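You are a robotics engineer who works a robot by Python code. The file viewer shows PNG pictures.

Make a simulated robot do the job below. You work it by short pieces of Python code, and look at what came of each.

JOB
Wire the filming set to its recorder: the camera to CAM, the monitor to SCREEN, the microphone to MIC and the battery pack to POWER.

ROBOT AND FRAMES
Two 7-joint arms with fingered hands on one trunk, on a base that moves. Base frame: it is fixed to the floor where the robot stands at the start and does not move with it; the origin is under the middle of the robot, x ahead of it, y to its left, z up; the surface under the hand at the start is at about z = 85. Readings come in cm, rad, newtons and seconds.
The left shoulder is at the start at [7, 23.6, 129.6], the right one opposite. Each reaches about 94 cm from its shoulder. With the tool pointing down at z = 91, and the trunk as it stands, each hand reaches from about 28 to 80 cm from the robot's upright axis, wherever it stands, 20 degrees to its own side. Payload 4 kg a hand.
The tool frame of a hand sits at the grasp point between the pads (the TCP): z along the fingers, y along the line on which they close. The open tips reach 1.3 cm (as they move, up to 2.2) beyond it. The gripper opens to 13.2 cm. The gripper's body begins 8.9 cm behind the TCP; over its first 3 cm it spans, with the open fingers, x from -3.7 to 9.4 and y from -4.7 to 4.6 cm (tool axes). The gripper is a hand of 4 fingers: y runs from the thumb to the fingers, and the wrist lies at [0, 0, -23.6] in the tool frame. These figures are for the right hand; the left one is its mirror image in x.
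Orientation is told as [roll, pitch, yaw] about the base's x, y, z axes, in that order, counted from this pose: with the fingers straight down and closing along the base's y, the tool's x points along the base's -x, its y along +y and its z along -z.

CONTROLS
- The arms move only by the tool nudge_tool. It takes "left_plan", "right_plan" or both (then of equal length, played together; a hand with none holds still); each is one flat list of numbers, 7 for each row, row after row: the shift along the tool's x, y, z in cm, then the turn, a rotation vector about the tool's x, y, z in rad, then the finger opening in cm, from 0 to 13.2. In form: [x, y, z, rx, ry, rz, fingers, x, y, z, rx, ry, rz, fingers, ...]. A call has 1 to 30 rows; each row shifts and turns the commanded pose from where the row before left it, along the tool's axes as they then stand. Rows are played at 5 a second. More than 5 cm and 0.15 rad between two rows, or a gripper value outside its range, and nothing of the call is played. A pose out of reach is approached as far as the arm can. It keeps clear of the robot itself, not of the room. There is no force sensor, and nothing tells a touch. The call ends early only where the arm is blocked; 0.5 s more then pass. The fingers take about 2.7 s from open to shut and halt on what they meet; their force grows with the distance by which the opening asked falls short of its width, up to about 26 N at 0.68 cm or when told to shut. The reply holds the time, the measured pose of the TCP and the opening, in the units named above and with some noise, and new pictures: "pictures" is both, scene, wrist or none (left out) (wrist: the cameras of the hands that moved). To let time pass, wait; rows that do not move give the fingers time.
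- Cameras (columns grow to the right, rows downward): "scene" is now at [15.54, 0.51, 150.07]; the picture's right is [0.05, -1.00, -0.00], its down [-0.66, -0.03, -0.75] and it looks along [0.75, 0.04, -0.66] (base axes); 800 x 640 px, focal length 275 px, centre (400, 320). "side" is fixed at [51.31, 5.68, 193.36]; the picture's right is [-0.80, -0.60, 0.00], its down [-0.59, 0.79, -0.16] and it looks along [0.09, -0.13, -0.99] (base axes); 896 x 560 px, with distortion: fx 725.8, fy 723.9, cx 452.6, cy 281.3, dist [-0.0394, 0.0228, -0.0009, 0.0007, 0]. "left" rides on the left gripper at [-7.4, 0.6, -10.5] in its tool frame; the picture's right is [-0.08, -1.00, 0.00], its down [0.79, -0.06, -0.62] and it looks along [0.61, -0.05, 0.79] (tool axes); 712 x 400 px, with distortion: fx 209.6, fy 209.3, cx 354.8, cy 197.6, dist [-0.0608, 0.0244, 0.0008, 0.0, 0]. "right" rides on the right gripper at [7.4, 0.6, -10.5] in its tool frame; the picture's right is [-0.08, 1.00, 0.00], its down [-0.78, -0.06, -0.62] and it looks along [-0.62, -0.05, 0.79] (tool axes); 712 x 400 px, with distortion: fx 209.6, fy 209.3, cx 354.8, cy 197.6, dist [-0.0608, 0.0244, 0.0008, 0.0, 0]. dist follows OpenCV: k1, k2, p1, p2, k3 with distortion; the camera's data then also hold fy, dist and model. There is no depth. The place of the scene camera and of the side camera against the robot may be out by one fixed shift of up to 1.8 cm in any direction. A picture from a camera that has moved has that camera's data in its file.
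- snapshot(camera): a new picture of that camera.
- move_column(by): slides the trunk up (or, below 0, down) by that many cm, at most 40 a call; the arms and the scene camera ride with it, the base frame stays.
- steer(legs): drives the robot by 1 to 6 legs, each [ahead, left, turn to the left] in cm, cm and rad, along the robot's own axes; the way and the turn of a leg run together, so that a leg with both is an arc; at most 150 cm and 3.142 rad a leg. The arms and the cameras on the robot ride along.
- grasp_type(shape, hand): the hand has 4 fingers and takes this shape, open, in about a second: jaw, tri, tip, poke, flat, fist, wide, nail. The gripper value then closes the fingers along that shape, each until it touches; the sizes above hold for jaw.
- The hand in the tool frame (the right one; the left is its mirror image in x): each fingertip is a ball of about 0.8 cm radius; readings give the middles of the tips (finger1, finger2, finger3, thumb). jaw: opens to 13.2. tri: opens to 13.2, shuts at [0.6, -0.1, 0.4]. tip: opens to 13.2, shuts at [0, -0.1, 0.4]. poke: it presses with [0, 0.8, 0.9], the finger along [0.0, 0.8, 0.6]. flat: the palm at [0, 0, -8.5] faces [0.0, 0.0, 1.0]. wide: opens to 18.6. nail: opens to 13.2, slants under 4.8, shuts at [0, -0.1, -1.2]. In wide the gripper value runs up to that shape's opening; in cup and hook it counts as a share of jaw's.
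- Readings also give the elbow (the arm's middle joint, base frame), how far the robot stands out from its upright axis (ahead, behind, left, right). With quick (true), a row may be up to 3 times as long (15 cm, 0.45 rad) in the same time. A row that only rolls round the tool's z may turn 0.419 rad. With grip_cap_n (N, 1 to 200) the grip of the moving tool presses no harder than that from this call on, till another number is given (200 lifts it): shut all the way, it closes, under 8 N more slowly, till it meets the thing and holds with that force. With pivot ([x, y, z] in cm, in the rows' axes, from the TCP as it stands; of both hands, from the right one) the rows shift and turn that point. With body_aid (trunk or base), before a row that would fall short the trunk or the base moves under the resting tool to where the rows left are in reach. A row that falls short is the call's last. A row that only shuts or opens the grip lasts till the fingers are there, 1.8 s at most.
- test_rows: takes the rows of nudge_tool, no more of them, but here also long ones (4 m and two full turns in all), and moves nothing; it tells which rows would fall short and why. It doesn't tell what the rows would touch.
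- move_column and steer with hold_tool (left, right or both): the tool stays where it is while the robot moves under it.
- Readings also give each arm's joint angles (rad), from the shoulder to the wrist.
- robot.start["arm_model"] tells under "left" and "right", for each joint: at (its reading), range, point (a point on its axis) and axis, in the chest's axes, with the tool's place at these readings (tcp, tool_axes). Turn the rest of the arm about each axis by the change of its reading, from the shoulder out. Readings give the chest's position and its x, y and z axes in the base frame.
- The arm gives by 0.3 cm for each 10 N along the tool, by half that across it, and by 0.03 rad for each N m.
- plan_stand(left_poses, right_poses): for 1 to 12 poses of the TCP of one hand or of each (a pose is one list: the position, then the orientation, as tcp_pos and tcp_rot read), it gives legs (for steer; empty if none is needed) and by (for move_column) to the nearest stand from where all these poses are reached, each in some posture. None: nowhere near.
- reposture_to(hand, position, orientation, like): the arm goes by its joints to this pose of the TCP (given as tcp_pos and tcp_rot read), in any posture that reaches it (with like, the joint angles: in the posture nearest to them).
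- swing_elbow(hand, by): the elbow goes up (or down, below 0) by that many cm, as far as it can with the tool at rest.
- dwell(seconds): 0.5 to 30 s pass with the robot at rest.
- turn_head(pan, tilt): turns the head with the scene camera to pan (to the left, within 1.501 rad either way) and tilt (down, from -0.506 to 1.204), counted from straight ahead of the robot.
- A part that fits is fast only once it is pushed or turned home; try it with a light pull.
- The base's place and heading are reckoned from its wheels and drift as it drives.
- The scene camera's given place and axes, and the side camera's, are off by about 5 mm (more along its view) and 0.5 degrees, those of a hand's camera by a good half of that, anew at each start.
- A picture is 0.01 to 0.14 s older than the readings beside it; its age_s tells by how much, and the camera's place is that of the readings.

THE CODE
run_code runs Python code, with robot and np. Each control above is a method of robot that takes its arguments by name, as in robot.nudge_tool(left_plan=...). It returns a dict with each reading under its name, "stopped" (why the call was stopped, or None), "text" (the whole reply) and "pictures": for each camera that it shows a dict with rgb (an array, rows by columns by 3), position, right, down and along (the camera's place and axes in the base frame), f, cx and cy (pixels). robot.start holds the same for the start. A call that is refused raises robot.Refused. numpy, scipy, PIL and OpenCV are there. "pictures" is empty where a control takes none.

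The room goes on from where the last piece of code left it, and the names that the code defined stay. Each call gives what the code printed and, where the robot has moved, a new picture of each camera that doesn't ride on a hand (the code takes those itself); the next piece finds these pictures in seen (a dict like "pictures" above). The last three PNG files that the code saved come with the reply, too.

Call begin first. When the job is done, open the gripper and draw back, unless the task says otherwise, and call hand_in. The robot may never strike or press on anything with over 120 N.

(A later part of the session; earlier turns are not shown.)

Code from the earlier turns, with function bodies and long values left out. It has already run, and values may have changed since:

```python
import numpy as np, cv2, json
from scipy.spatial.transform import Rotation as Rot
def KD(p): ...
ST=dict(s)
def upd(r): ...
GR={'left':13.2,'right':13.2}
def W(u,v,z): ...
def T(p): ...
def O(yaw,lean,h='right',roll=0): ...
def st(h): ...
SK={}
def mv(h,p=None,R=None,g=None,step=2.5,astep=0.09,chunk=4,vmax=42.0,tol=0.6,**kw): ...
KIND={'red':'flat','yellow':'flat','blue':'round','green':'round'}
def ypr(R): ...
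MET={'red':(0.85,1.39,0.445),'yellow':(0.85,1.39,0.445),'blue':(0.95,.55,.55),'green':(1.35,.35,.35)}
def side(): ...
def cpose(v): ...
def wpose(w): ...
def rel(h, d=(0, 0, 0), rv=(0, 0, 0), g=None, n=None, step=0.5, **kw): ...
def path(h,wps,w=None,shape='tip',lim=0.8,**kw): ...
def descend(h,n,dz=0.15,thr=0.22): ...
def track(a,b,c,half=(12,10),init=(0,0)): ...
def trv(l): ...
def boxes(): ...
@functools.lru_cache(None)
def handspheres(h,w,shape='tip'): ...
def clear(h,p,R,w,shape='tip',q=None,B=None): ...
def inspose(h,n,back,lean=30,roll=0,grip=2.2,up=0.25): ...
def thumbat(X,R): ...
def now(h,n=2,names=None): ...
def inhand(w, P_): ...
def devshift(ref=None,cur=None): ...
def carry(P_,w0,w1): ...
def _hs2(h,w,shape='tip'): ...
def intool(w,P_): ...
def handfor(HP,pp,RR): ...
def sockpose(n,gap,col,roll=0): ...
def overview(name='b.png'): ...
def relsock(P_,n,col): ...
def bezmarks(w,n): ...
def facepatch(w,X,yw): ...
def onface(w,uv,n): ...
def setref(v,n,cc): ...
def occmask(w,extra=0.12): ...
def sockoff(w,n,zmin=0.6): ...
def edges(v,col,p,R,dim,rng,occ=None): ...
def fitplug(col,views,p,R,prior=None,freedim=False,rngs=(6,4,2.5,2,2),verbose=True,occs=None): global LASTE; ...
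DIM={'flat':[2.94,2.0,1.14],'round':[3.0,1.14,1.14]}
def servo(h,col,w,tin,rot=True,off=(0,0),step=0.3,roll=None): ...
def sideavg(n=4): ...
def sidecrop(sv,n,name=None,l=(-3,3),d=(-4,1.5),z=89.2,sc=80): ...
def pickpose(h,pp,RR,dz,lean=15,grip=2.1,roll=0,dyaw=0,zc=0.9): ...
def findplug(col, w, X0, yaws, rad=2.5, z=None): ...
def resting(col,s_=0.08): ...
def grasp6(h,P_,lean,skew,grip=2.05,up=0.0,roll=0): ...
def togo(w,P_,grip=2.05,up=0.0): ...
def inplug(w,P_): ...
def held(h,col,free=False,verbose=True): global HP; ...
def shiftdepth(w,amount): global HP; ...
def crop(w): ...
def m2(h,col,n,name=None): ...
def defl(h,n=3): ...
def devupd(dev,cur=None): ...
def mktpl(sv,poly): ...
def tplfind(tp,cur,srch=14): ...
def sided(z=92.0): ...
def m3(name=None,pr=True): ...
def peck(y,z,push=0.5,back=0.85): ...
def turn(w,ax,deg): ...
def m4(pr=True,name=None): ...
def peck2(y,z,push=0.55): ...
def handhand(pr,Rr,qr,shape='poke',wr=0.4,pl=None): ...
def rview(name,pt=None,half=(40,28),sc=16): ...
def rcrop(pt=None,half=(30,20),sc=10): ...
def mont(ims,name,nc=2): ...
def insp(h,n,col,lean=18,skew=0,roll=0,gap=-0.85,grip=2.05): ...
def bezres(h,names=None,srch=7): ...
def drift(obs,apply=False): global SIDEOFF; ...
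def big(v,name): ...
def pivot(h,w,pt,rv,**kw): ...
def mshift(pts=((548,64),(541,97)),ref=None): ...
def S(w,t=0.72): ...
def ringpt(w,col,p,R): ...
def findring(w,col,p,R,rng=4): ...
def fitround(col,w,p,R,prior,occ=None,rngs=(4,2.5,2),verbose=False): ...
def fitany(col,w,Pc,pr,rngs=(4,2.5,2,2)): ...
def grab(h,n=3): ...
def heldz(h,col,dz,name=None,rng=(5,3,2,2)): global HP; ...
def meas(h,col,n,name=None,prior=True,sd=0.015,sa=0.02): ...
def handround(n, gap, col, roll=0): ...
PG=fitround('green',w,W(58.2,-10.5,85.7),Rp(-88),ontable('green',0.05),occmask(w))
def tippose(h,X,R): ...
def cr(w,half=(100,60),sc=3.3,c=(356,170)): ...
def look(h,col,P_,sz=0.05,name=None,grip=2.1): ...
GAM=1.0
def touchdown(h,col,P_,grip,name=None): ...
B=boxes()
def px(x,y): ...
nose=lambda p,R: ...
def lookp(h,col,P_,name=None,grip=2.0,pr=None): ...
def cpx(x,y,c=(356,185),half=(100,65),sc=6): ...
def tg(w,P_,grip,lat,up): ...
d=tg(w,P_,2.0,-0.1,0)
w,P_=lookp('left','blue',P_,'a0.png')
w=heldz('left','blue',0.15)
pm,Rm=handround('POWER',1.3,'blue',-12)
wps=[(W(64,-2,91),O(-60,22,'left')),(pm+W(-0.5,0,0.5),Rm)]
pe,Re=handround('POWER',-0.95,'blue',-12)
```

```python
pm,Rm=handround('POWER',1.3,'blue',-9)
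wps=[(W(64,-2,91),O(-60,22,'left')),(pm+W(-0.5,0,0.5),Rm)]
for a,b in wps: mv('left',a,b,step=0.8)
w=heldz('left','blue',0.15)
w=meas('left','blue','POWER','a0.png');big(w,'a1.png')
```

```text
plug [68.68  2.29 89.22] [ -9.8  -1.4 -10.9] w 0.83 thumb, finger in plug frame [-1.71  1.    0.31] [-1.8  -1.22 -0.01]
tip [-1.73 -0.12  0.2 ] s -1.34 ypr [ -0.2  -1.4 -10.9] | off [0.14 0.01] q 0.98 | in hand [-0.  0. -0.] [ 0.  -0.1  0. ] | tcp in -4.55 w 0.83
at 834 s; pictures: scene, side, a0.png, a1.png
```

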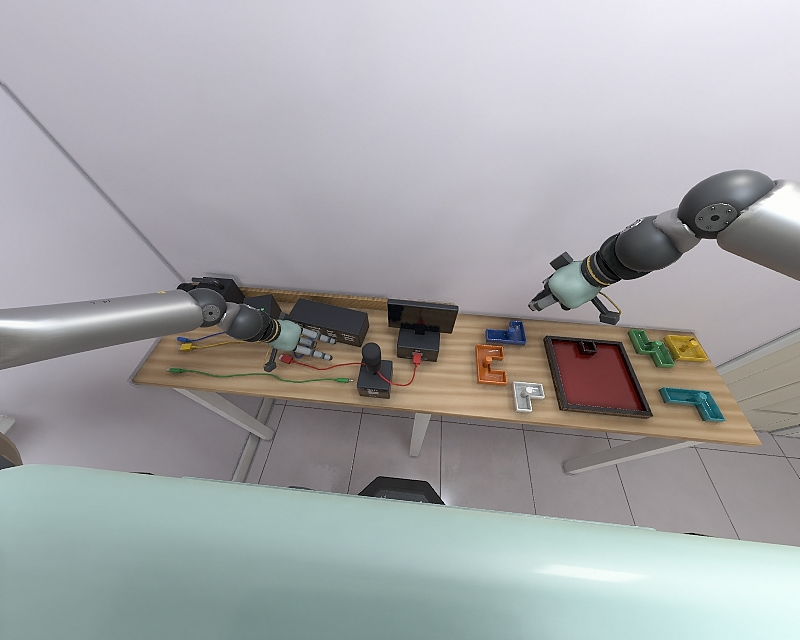

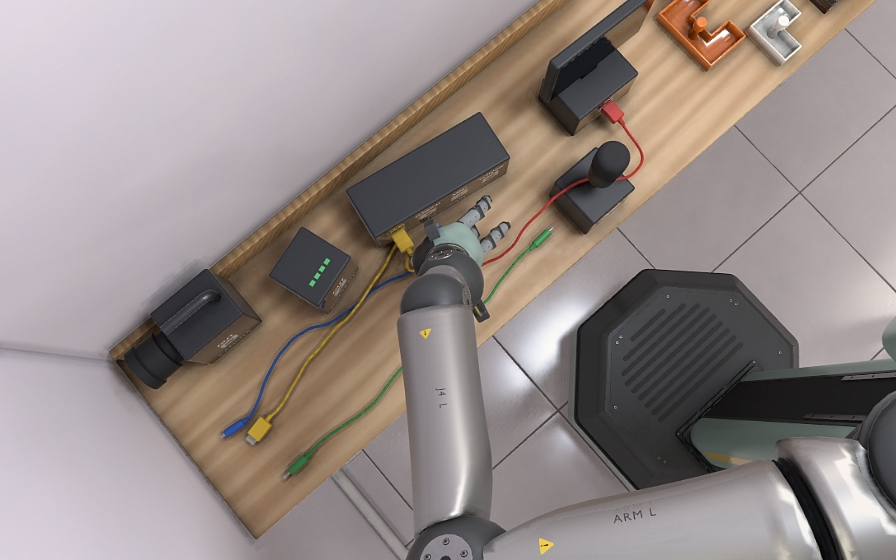

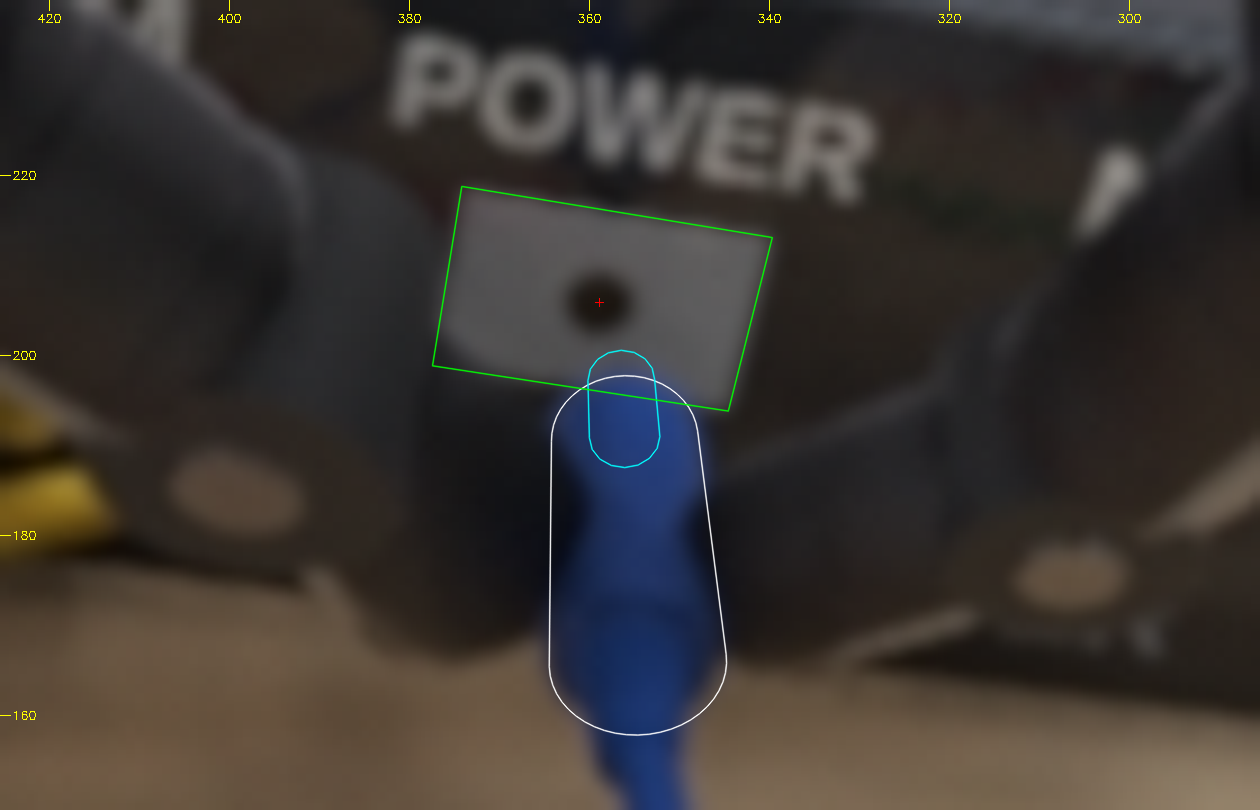

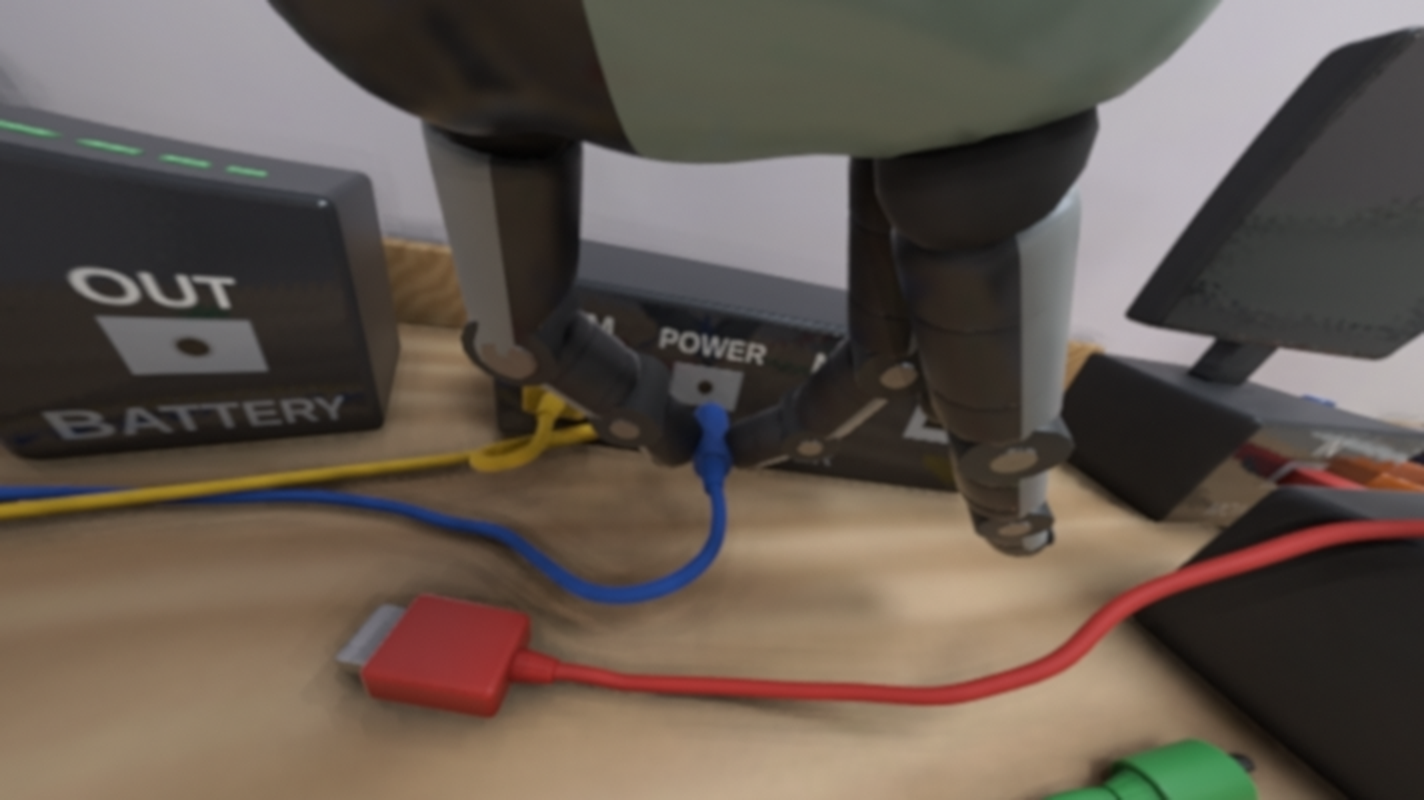

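```python
RP=((350,195),(478,113));S2=sideavg()
def servo2(h,col,w,tin,off=(0,0),yaw=0,pitch=0,rot=True,step=0.3):
    Rs=w['Rs'];P_=w['P'];tip=P_[0]+P_[1][:,0]*MET[col][0];Rt=Rs@Rot.from_euler('ZY',[yaw,-pitch],degrees=True).as_matrix()
    if not rot: Q=np.eye(3)
    elif KIND[col]=='flat': Q=Rt@P_[1].T
    else: Q=Rot.from_rotvec(np.cross(P_[1][:,0],Rt[:,0])).as_matrix()
    dt=Rs@(np.array([tin,off[0],off[1]])-w['d']);return rel(h,dt+(Q-np.eye(3))@(w['p']-tip),Rot.from_matrix(Q).as_rotvec(),step=step)
servo2('left','blue',w,-0.9,yaw=-2);w=meas('left','blue','POWER')
servo2('left','blue',w,-0.45,rot=False);w=meas('left','blue','POWER');Rs=w['Rs']
servo2('left','blue',w,-0.15,rot=False);w=meas('left','blue','POWER');ims=[np.array(crop(w))]
for i in range(4):
    rel('left',Rs[:,0]*0.2);w=meas('left','blue','POWER');ims.append(np.array(crop(w)));print('   ',mshift(RP,S2))
mont(ims,'a0.png',5)
```

```text
tip [-0.97 -0.    0.07] s -0.83 ypr [ -2.1   0.2 -10.5] | off [-0.12 -0.01] q 0.97 | in hand [0.01 0.01 0.02] [-0.3  0.4  0. ] | tcp in -3.81 w 0.83
tip [-0.37 -0.03 -0.01] s -0.39 ypr [ -2.4   0.9 -10.6] | off [0.07 0.03] q 0.98 | in hand [0.02 0.01 0.04] [-0.8  1.   0. ] | tcp in -3.23 w 0.83
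tip [-0.13  0.05 -0.05] s -0.22 ypr [ -2.5   0.4 -10.4] | off [0.02 0.09] q 0.97 | in hand [0.01 0.01 0.02] [-0.8  0.6  0. ] | tcp in -2.97 w 0.83
tip [-0.09  0.01 -0.  ] s -0.09 ypr [ -2.5   0.2 -10.5] | off [-0.01  0.08] q 0.97 | in hand [0.01 0.   0.02] [-0.8  0.3  0. ] | tcp in -2.93 w 0.83
    [[0.0, 0.0], [-0.0, 0.0]]
tip [ 0.15 -0.    0.03] s 0.20 ypr [ -2.    1.5 -10.6] | off [0.02 0.08] q 0.97 | in hand [0.02 0.   0.04] [-0.5  1.8  0. ] | tcp in -2.70 w 0.84
    [[-0.0, 0.0], [-0.0, 0.0]]
tip [ 0.42 -0.04 -0.06] s 0.31 ypr [ -2.    1.9 -10.4] | off [0.06 0.1 ] q 0.96 | in hand [ 0.03 -0.01  0.06] [-0.5  2.2  0. ] | tcp in -2.44 w 0.86
    [[-0.0, -0.0], [-0.0, -0.0]]
tip [ 0.31 -0.01  0.05] s 0.40 ypr [ -2.    2.3 -10.5] | off [0.07 0.08] q 0.96 | in hand [ 0.04 -0.02  0.07] [-0.7  2.7  0. ] | tcp in -2.56 w 0.88
    [[0.0, -0.0], [0.0, 0.0]]
at 842 s; pictures: scene, side, a0.png
```

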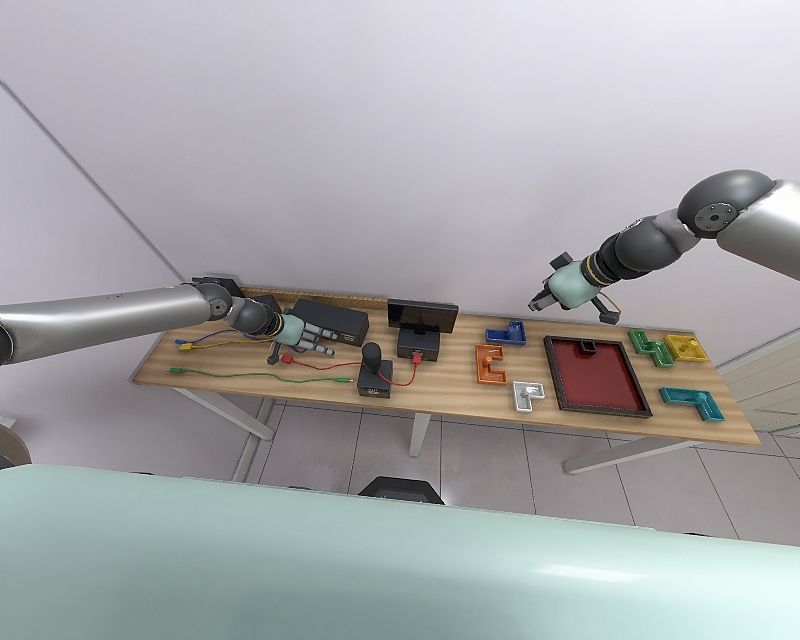

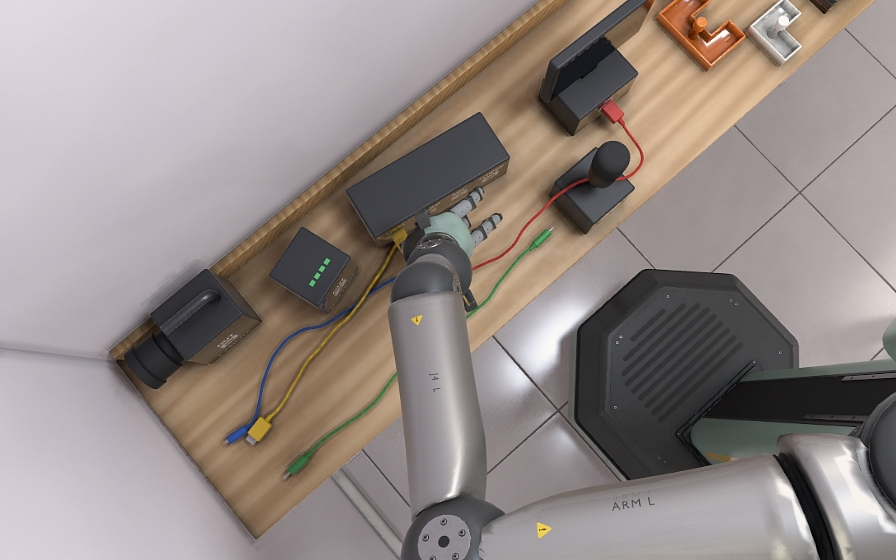

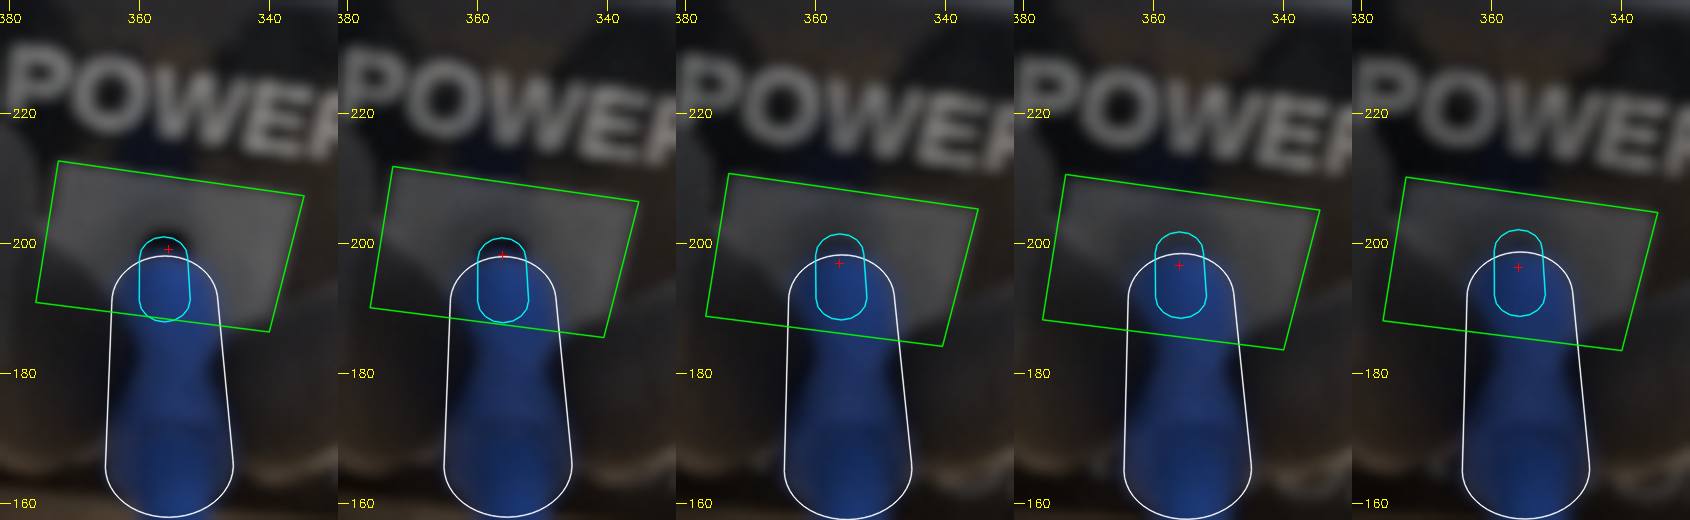

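```python
ims=[]
for i in range(5):
    rel('left',Rs[:,0]*0.17+[0,0,0.06 if w['a'][1]>1.5 else 0]);w=meas('left','blue','POWER');ims.append(np.array(crop(w)));m=mshift(RP,S2);print('   ',m,((w['tips'][2]-SK['POWER'][0])@Rs).round(2))
    if w['s']>0.85 or np.abs(m).max()>0.1: break
mont(ims,'a0.png',5)
```

```text
tip [ 0.49 -0.02 -0.  ] s 0.49 ypr [ -2.2   3.  -10.5] | off [0.11 0.07] q 0.96 | in hand [ 0.04 -0.03  0.09] [-0.9  3.4  0. ] | tcp in -2.39 w 0.87
    [[-0.0, -0.0], [0.0, -0.0]] [-1.21 -7.64  2.28]
tip [ 0.63 -0.03 -0.02] s 0.58 ypr [ -2.3   2.1 -10.7] | off [0.14 0.06] q 0.96 | in hand [ 0.03 -0.03  0.05] [-0.9  2.4  0. ] | tcp in -2.23 w 0.87
    [[-0.0, -0.0], [-0.0, -0.0]] [-1.06 -7.62  2.32]
tip [ 0.66 -0.03 -0.03] s 0.60 ypr [ -2.2   1.7 -10.7] | off [0.15 0.05] q 0.96 | in hand [ 0.02 -0.02  0.05] [-0.6  2.1  0. ] | tcp in -2.20 w 0.87
    [[-0.0, -0.01], [0.0, -0.0]] [-1.02 -7.62  2.32]
tip [ 0.66 -0.02 -0.  ] s 0.66 ypr [ -2.4   1.1 -10.6] | off [0.07 0.12] q 0.96 | in hand [ 0.01 -0.03  0.03] [-0.7  1.6  0. ] | tcp in -2.18 w 0.87
    [[-0.01, -0.01], [0.0, 0.0]] [-1.01 -7.68  2.44]
tip [ 0.8  -0.03  0.09] s 0.97 ypr [ -2.9   0.9 -10.7] | off [0.07 0.13] q 0.95 | in hand [ 0.   -0.04  0.01] [-1.   1.2  0. ] | tcp in -2.03 w 0.87
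    [[-0.0, -0.01], [0.0, -0.0]] [-0.87 -7.67  2.56]
at 847 s; pictures: scene, side, a0.png
```

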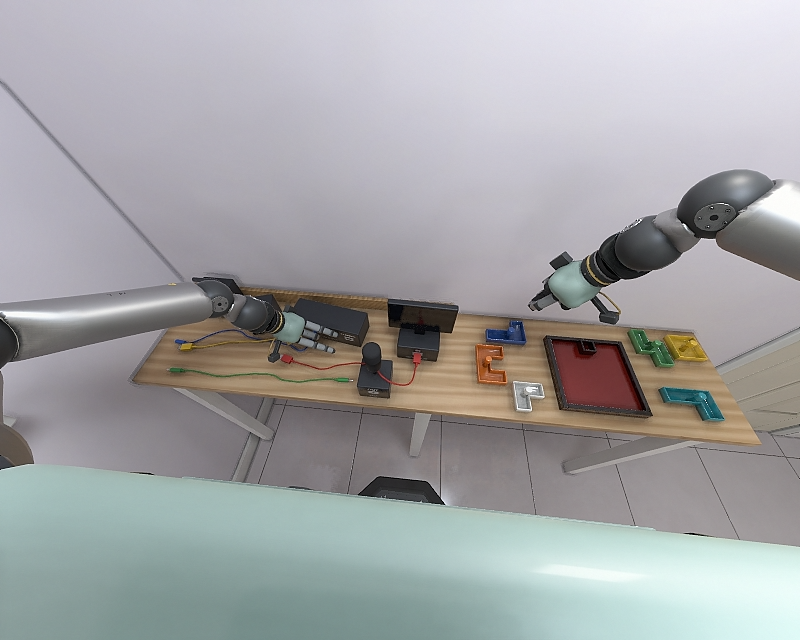

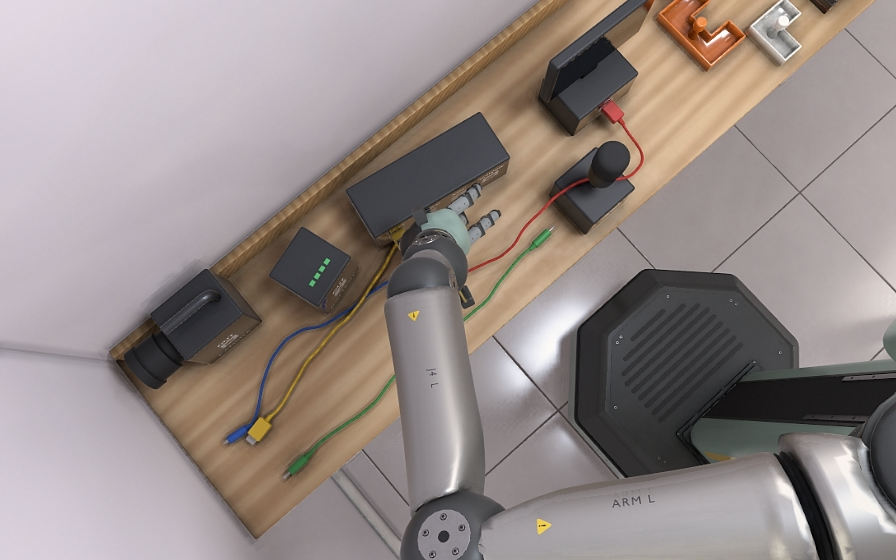

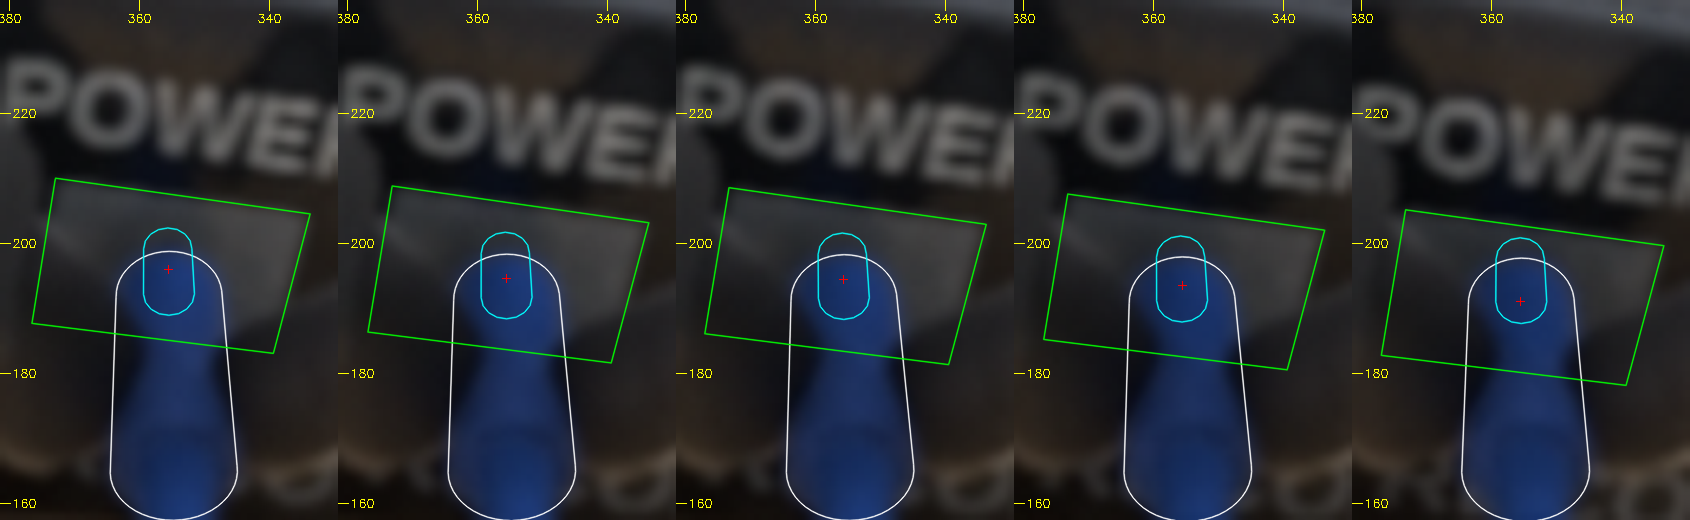

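```python
m=(w['tips'][1]+w['tips'][3])/2
pivot('left',w,m,np.array([0,0,np.radians(-2.5)]));w=meas('left','blue','POWER');print(((w['tips'][2]-SK['POWER'][0])@Rs).round(2))
rel('left',Rs[:,0]*0.15);w=meas('left','blue','POWER');print(mshift(RP,S2))
def release(h,col,n,back=0.6,pulls=3):
    global w
    rel(h,-Rs[:,0]*back);w=meas(h,col,n)
    rel(h,(0,0,0),grip_cap_n=3,n=3)
    for i in range(pulls):
        rel(h,-Rs[:,0]*0.25);w=meas(h,col,n,sd=0.3)
release('left','blue','POWER')
```

```text
tip [ 0.87 -0.05  0.08] s 1.00 ypr [ -4.5   0.7 -10.5] | off [0.02 0.02] q 0.95 | in hand [ 0.   -0.01  0.01] [-0.3  1.1  0. ] | tcp in -1.96 w 0.87
[-1.12 -7.7   2.41]
tip [ 0.89 -0.05  0.08] s 1.03 ypr [ -4.5   1.  -10.5] | off [0.02 0.01] q 0.95 | in hand [ 0.01 -0.02  0.02] [-0.5  1.4  0. ] | tcp in -1.94 w 0.87
[[-0.0, -0.01], [0.0, -0.0]]
tip [ 0.95 -0.07  0.05] s 1.04 ypr [ -4.5   1.2 -10.5] | off [ 0.17 -0.03] q 0.95 | in hand [0.01 0.   0.01] [-0.4  1.3  0. ] | tcp in -1.88 w 0.85
tip [0.62 0.03 0.17] s 0.92 ypr [ -3.1  -0.2 -10.5] | off [ 0.11 -0.01] q 0.94 | in hand [-0.05  0.06 -0.02] [ 1.2  0.  -0. ] | tcp in -2.16 w 0.83
tip [ 0.69 -0.01  0.17] s 0.99 ypr [ -2.7   2.4 -10.7] | off [0.06 0.11] q 0.95 | in hand [0.11 0.1  0.04] [ 1.1  2.7 -0. ] | tcp in -2.25 w 0.84
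tip [ 0.45 -0.01  0.29] s 0.98 ypr [ -4.4   3.1 -10.6] | off [-0.02  0.05] q 0.96 | in hand [0.24 0.11 0.08] [-0.6  3.1  0. ] | tcp in -2.63 w 0.81
at 854 s; pictures: scene, side
```

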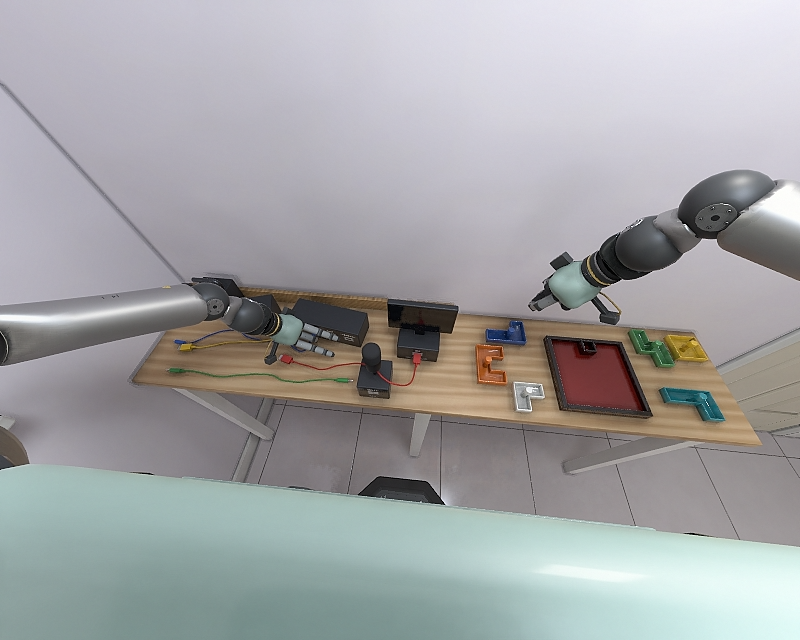

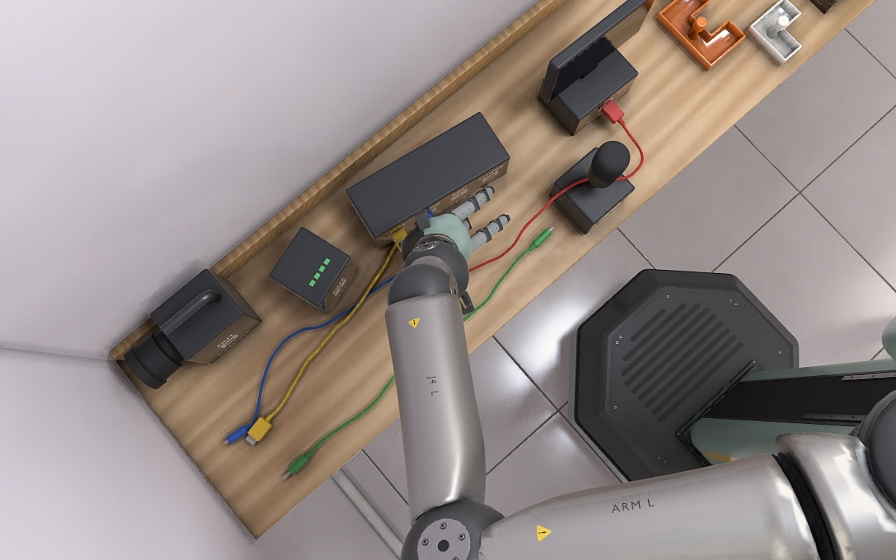

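```python
rel('left',-Rs[:,1]*0.1,g=1.5,n=2,grip_cap_n=20)
rel('left',-Rs[:,0]*0.5+np.array([0,0,2.5]),step=.6)
wps=[(W(64,-1,96),O(-30,20,'left')),(W(61,-3,94),O(-70,15,'left'))]
if path('left',wps,2):
    GR['left']=2.0
    for a,b in wps: mv('left',a,b)
w=grab('left');big(w,'a0.png')
```

```text
clear left [] jmargin 0.53
every row is in reach
at 861 s; pictures: scene, side, a0.png
```

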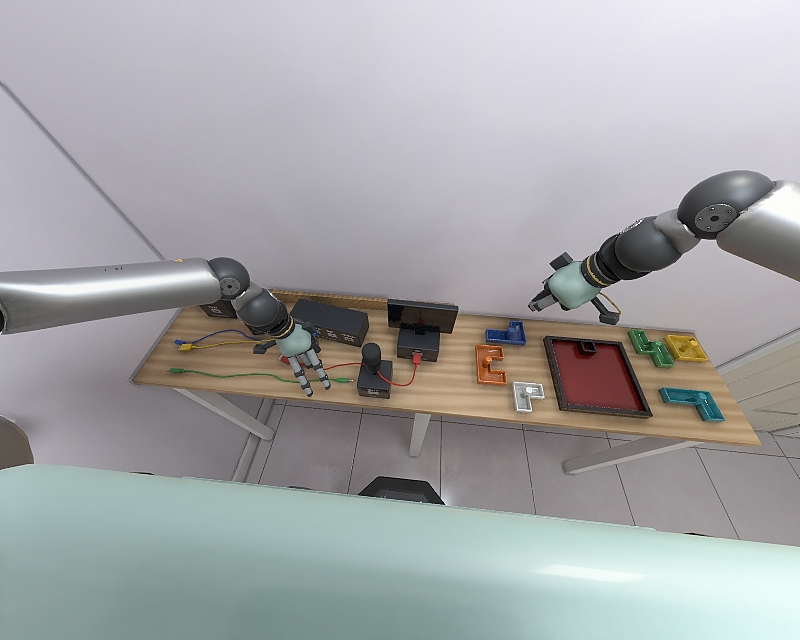

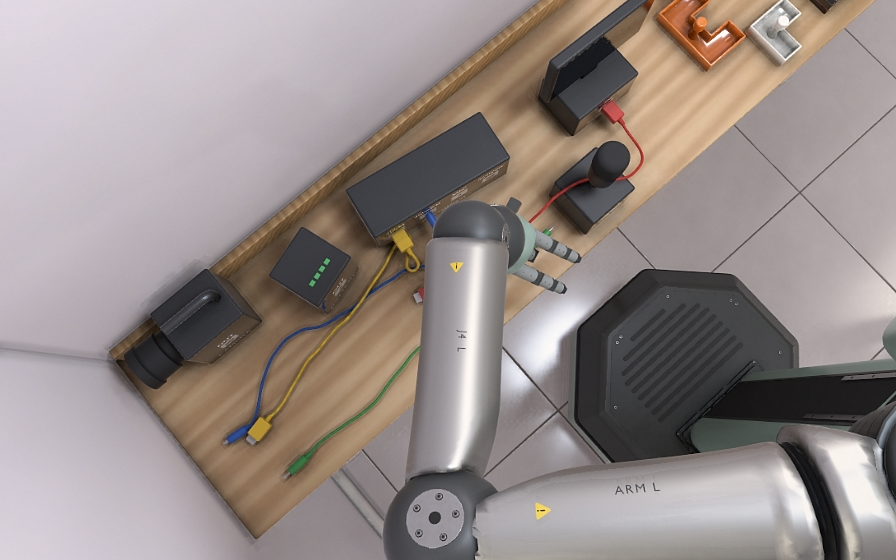

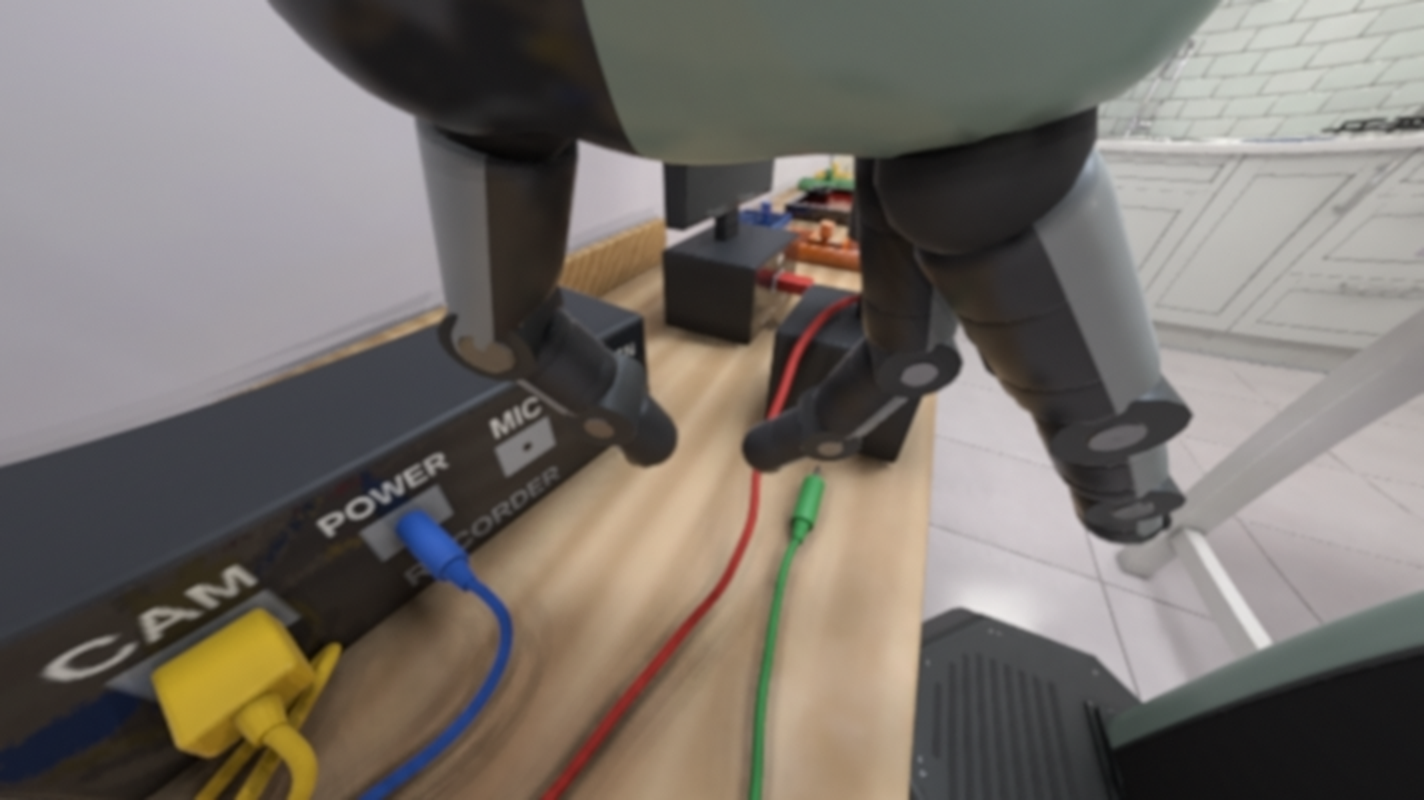

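```python
overview('b.png')
st('left');st('right')
w=grab('left');big(w,'a.png')
print(DIM,MET,KIND,GAM)
print(T(PG[0]),ypr(PG[1]))
```

```text
left uvz [60.86 -3.03 94.01] yaw -69.6 lean 14.7 roll -0.3 w 1.97 elbow [ 41.  24. 136.] q [1.321, 1.054, -1.817, 1.901, -0.927, -0.15, -0.463] chest [ 15.4 -28.7 141.5]
right uvz [ 69.05 -53.95 111.83] yaw 50.1 lean 21.9 roll 0.1 w 0.0 elbow [ 40. -82. 142.] q [1.58, 1.122, -1.593, 1.97, -1.169, 0.003, -0.017] chest [ 15.4 -28.7 141.5]
{'flat': [2.94, 2.0, 1.14], 'round': [3.0, 1.14, 1.14]} {'red': (0.85, 1.39, 0.445), 'yellow': (0.85, 1.39, 0.445), 'blue': (0.95, 0.55, 0.55), 'green': (1.35, 0.35, 0.35)} {'red': 'flat', 'yellow': 'flat', 'blue': 'round', 'green': 'round'} 1.0
[ 58.287 -10.536  85.584] [-87.474   0.043  -0.   ]
at 862 s; pictures: scene, side, b.png, a.png
```

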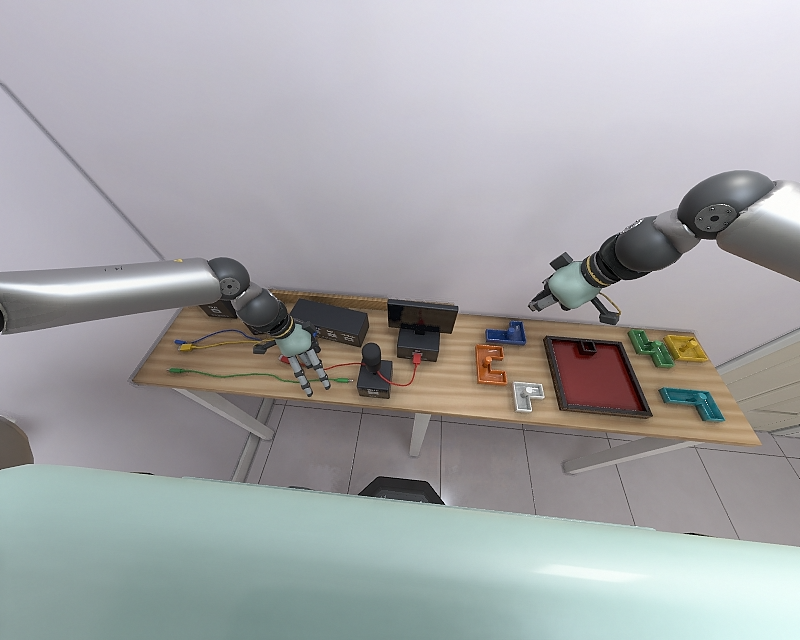

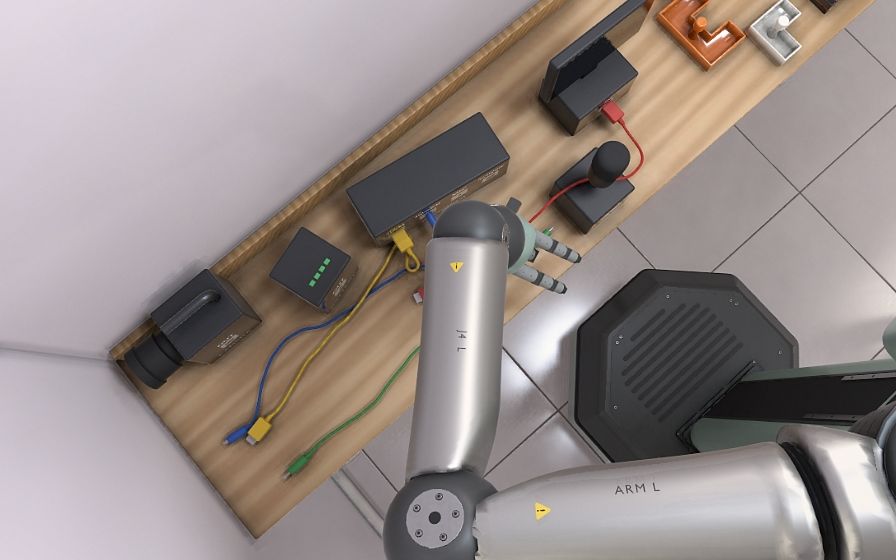

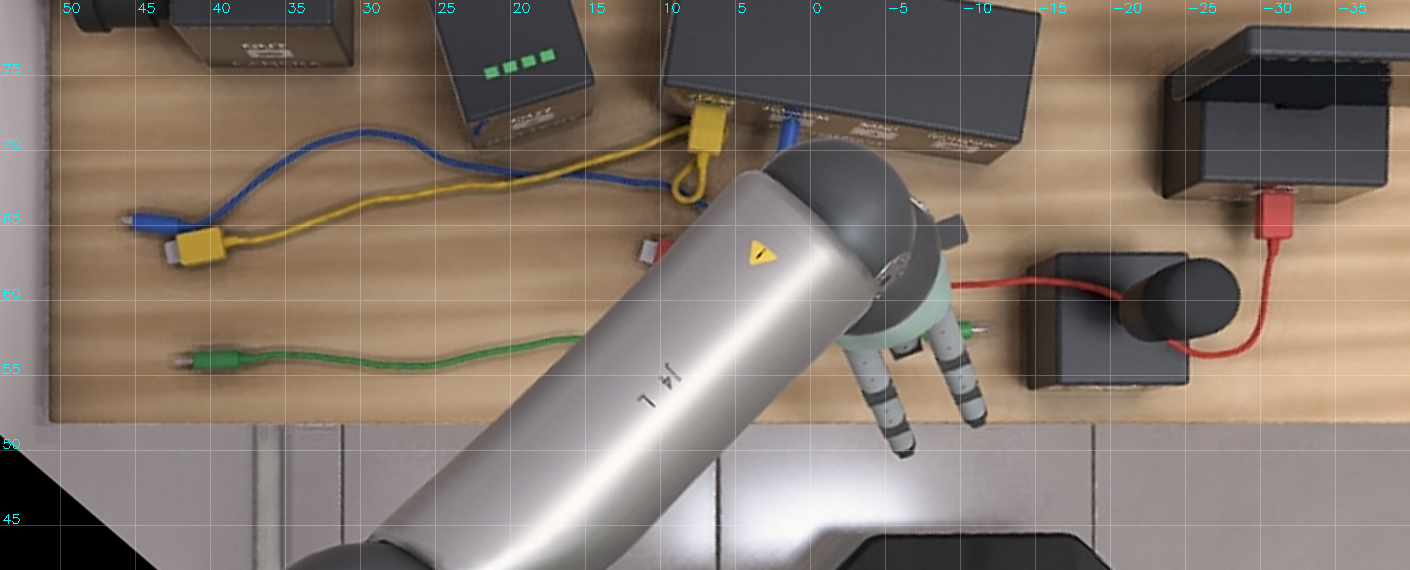

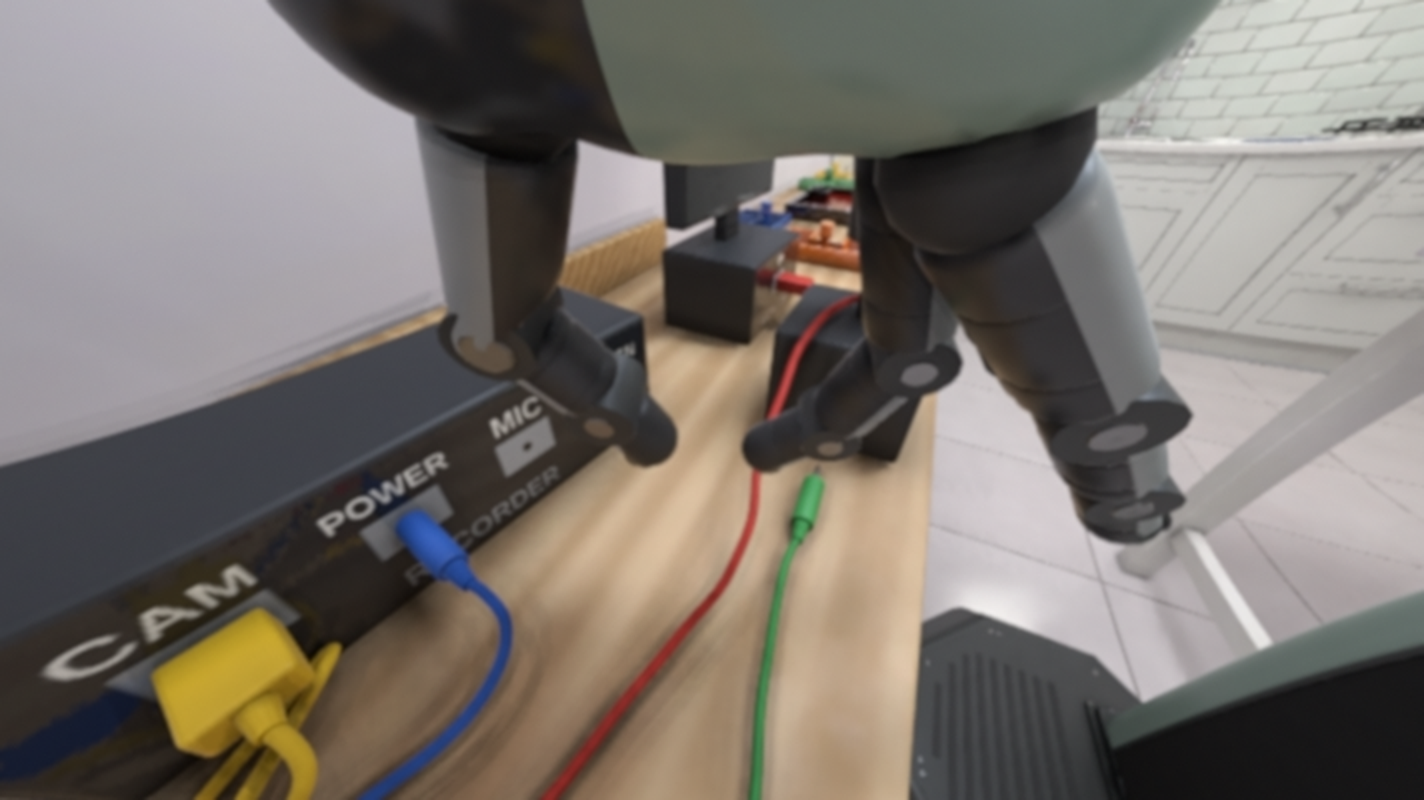

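```python
h='left';col='green'
p,R=grasp6(h,PG,6,-11,grip=2.25)
wp=[(p+[0,0,6],R),(p+[0,0,3.5],R)]
print(path(h,wp))
for a in wp: mv(h,*a,g=2.0,step=1.5)
st(h)
w,PG=look(h,col,PG,name='a.png',grip=2.25);big(w,'b.png')
```

```text
clear left [] jmargin 0.40
every row is in reach
True
left uvz [58.14 -8.28 89.59] yaw -98.3 lean 6.0 roll 0.2 w 1.97 elbow [ 47.  18. 134.] q [1.304, 0.792, -1.913, 1.838, -1.011, -0.251, -0.745] chest [ 15.5 -28.8 141.7]
plug [ 58.31 -10.84  85.58] [-87.6   0.   -0. ] tips z [90.5  89.21 90.82 89.22] w 1.97 to go [ 0.02 -0.2  -3.63]
thumb, finger in plug frame [-2.11  1.88  3.64] [-2.79 -1.91  3.63]
at 865 s; pictures: scene, side, a.png, b.png
```

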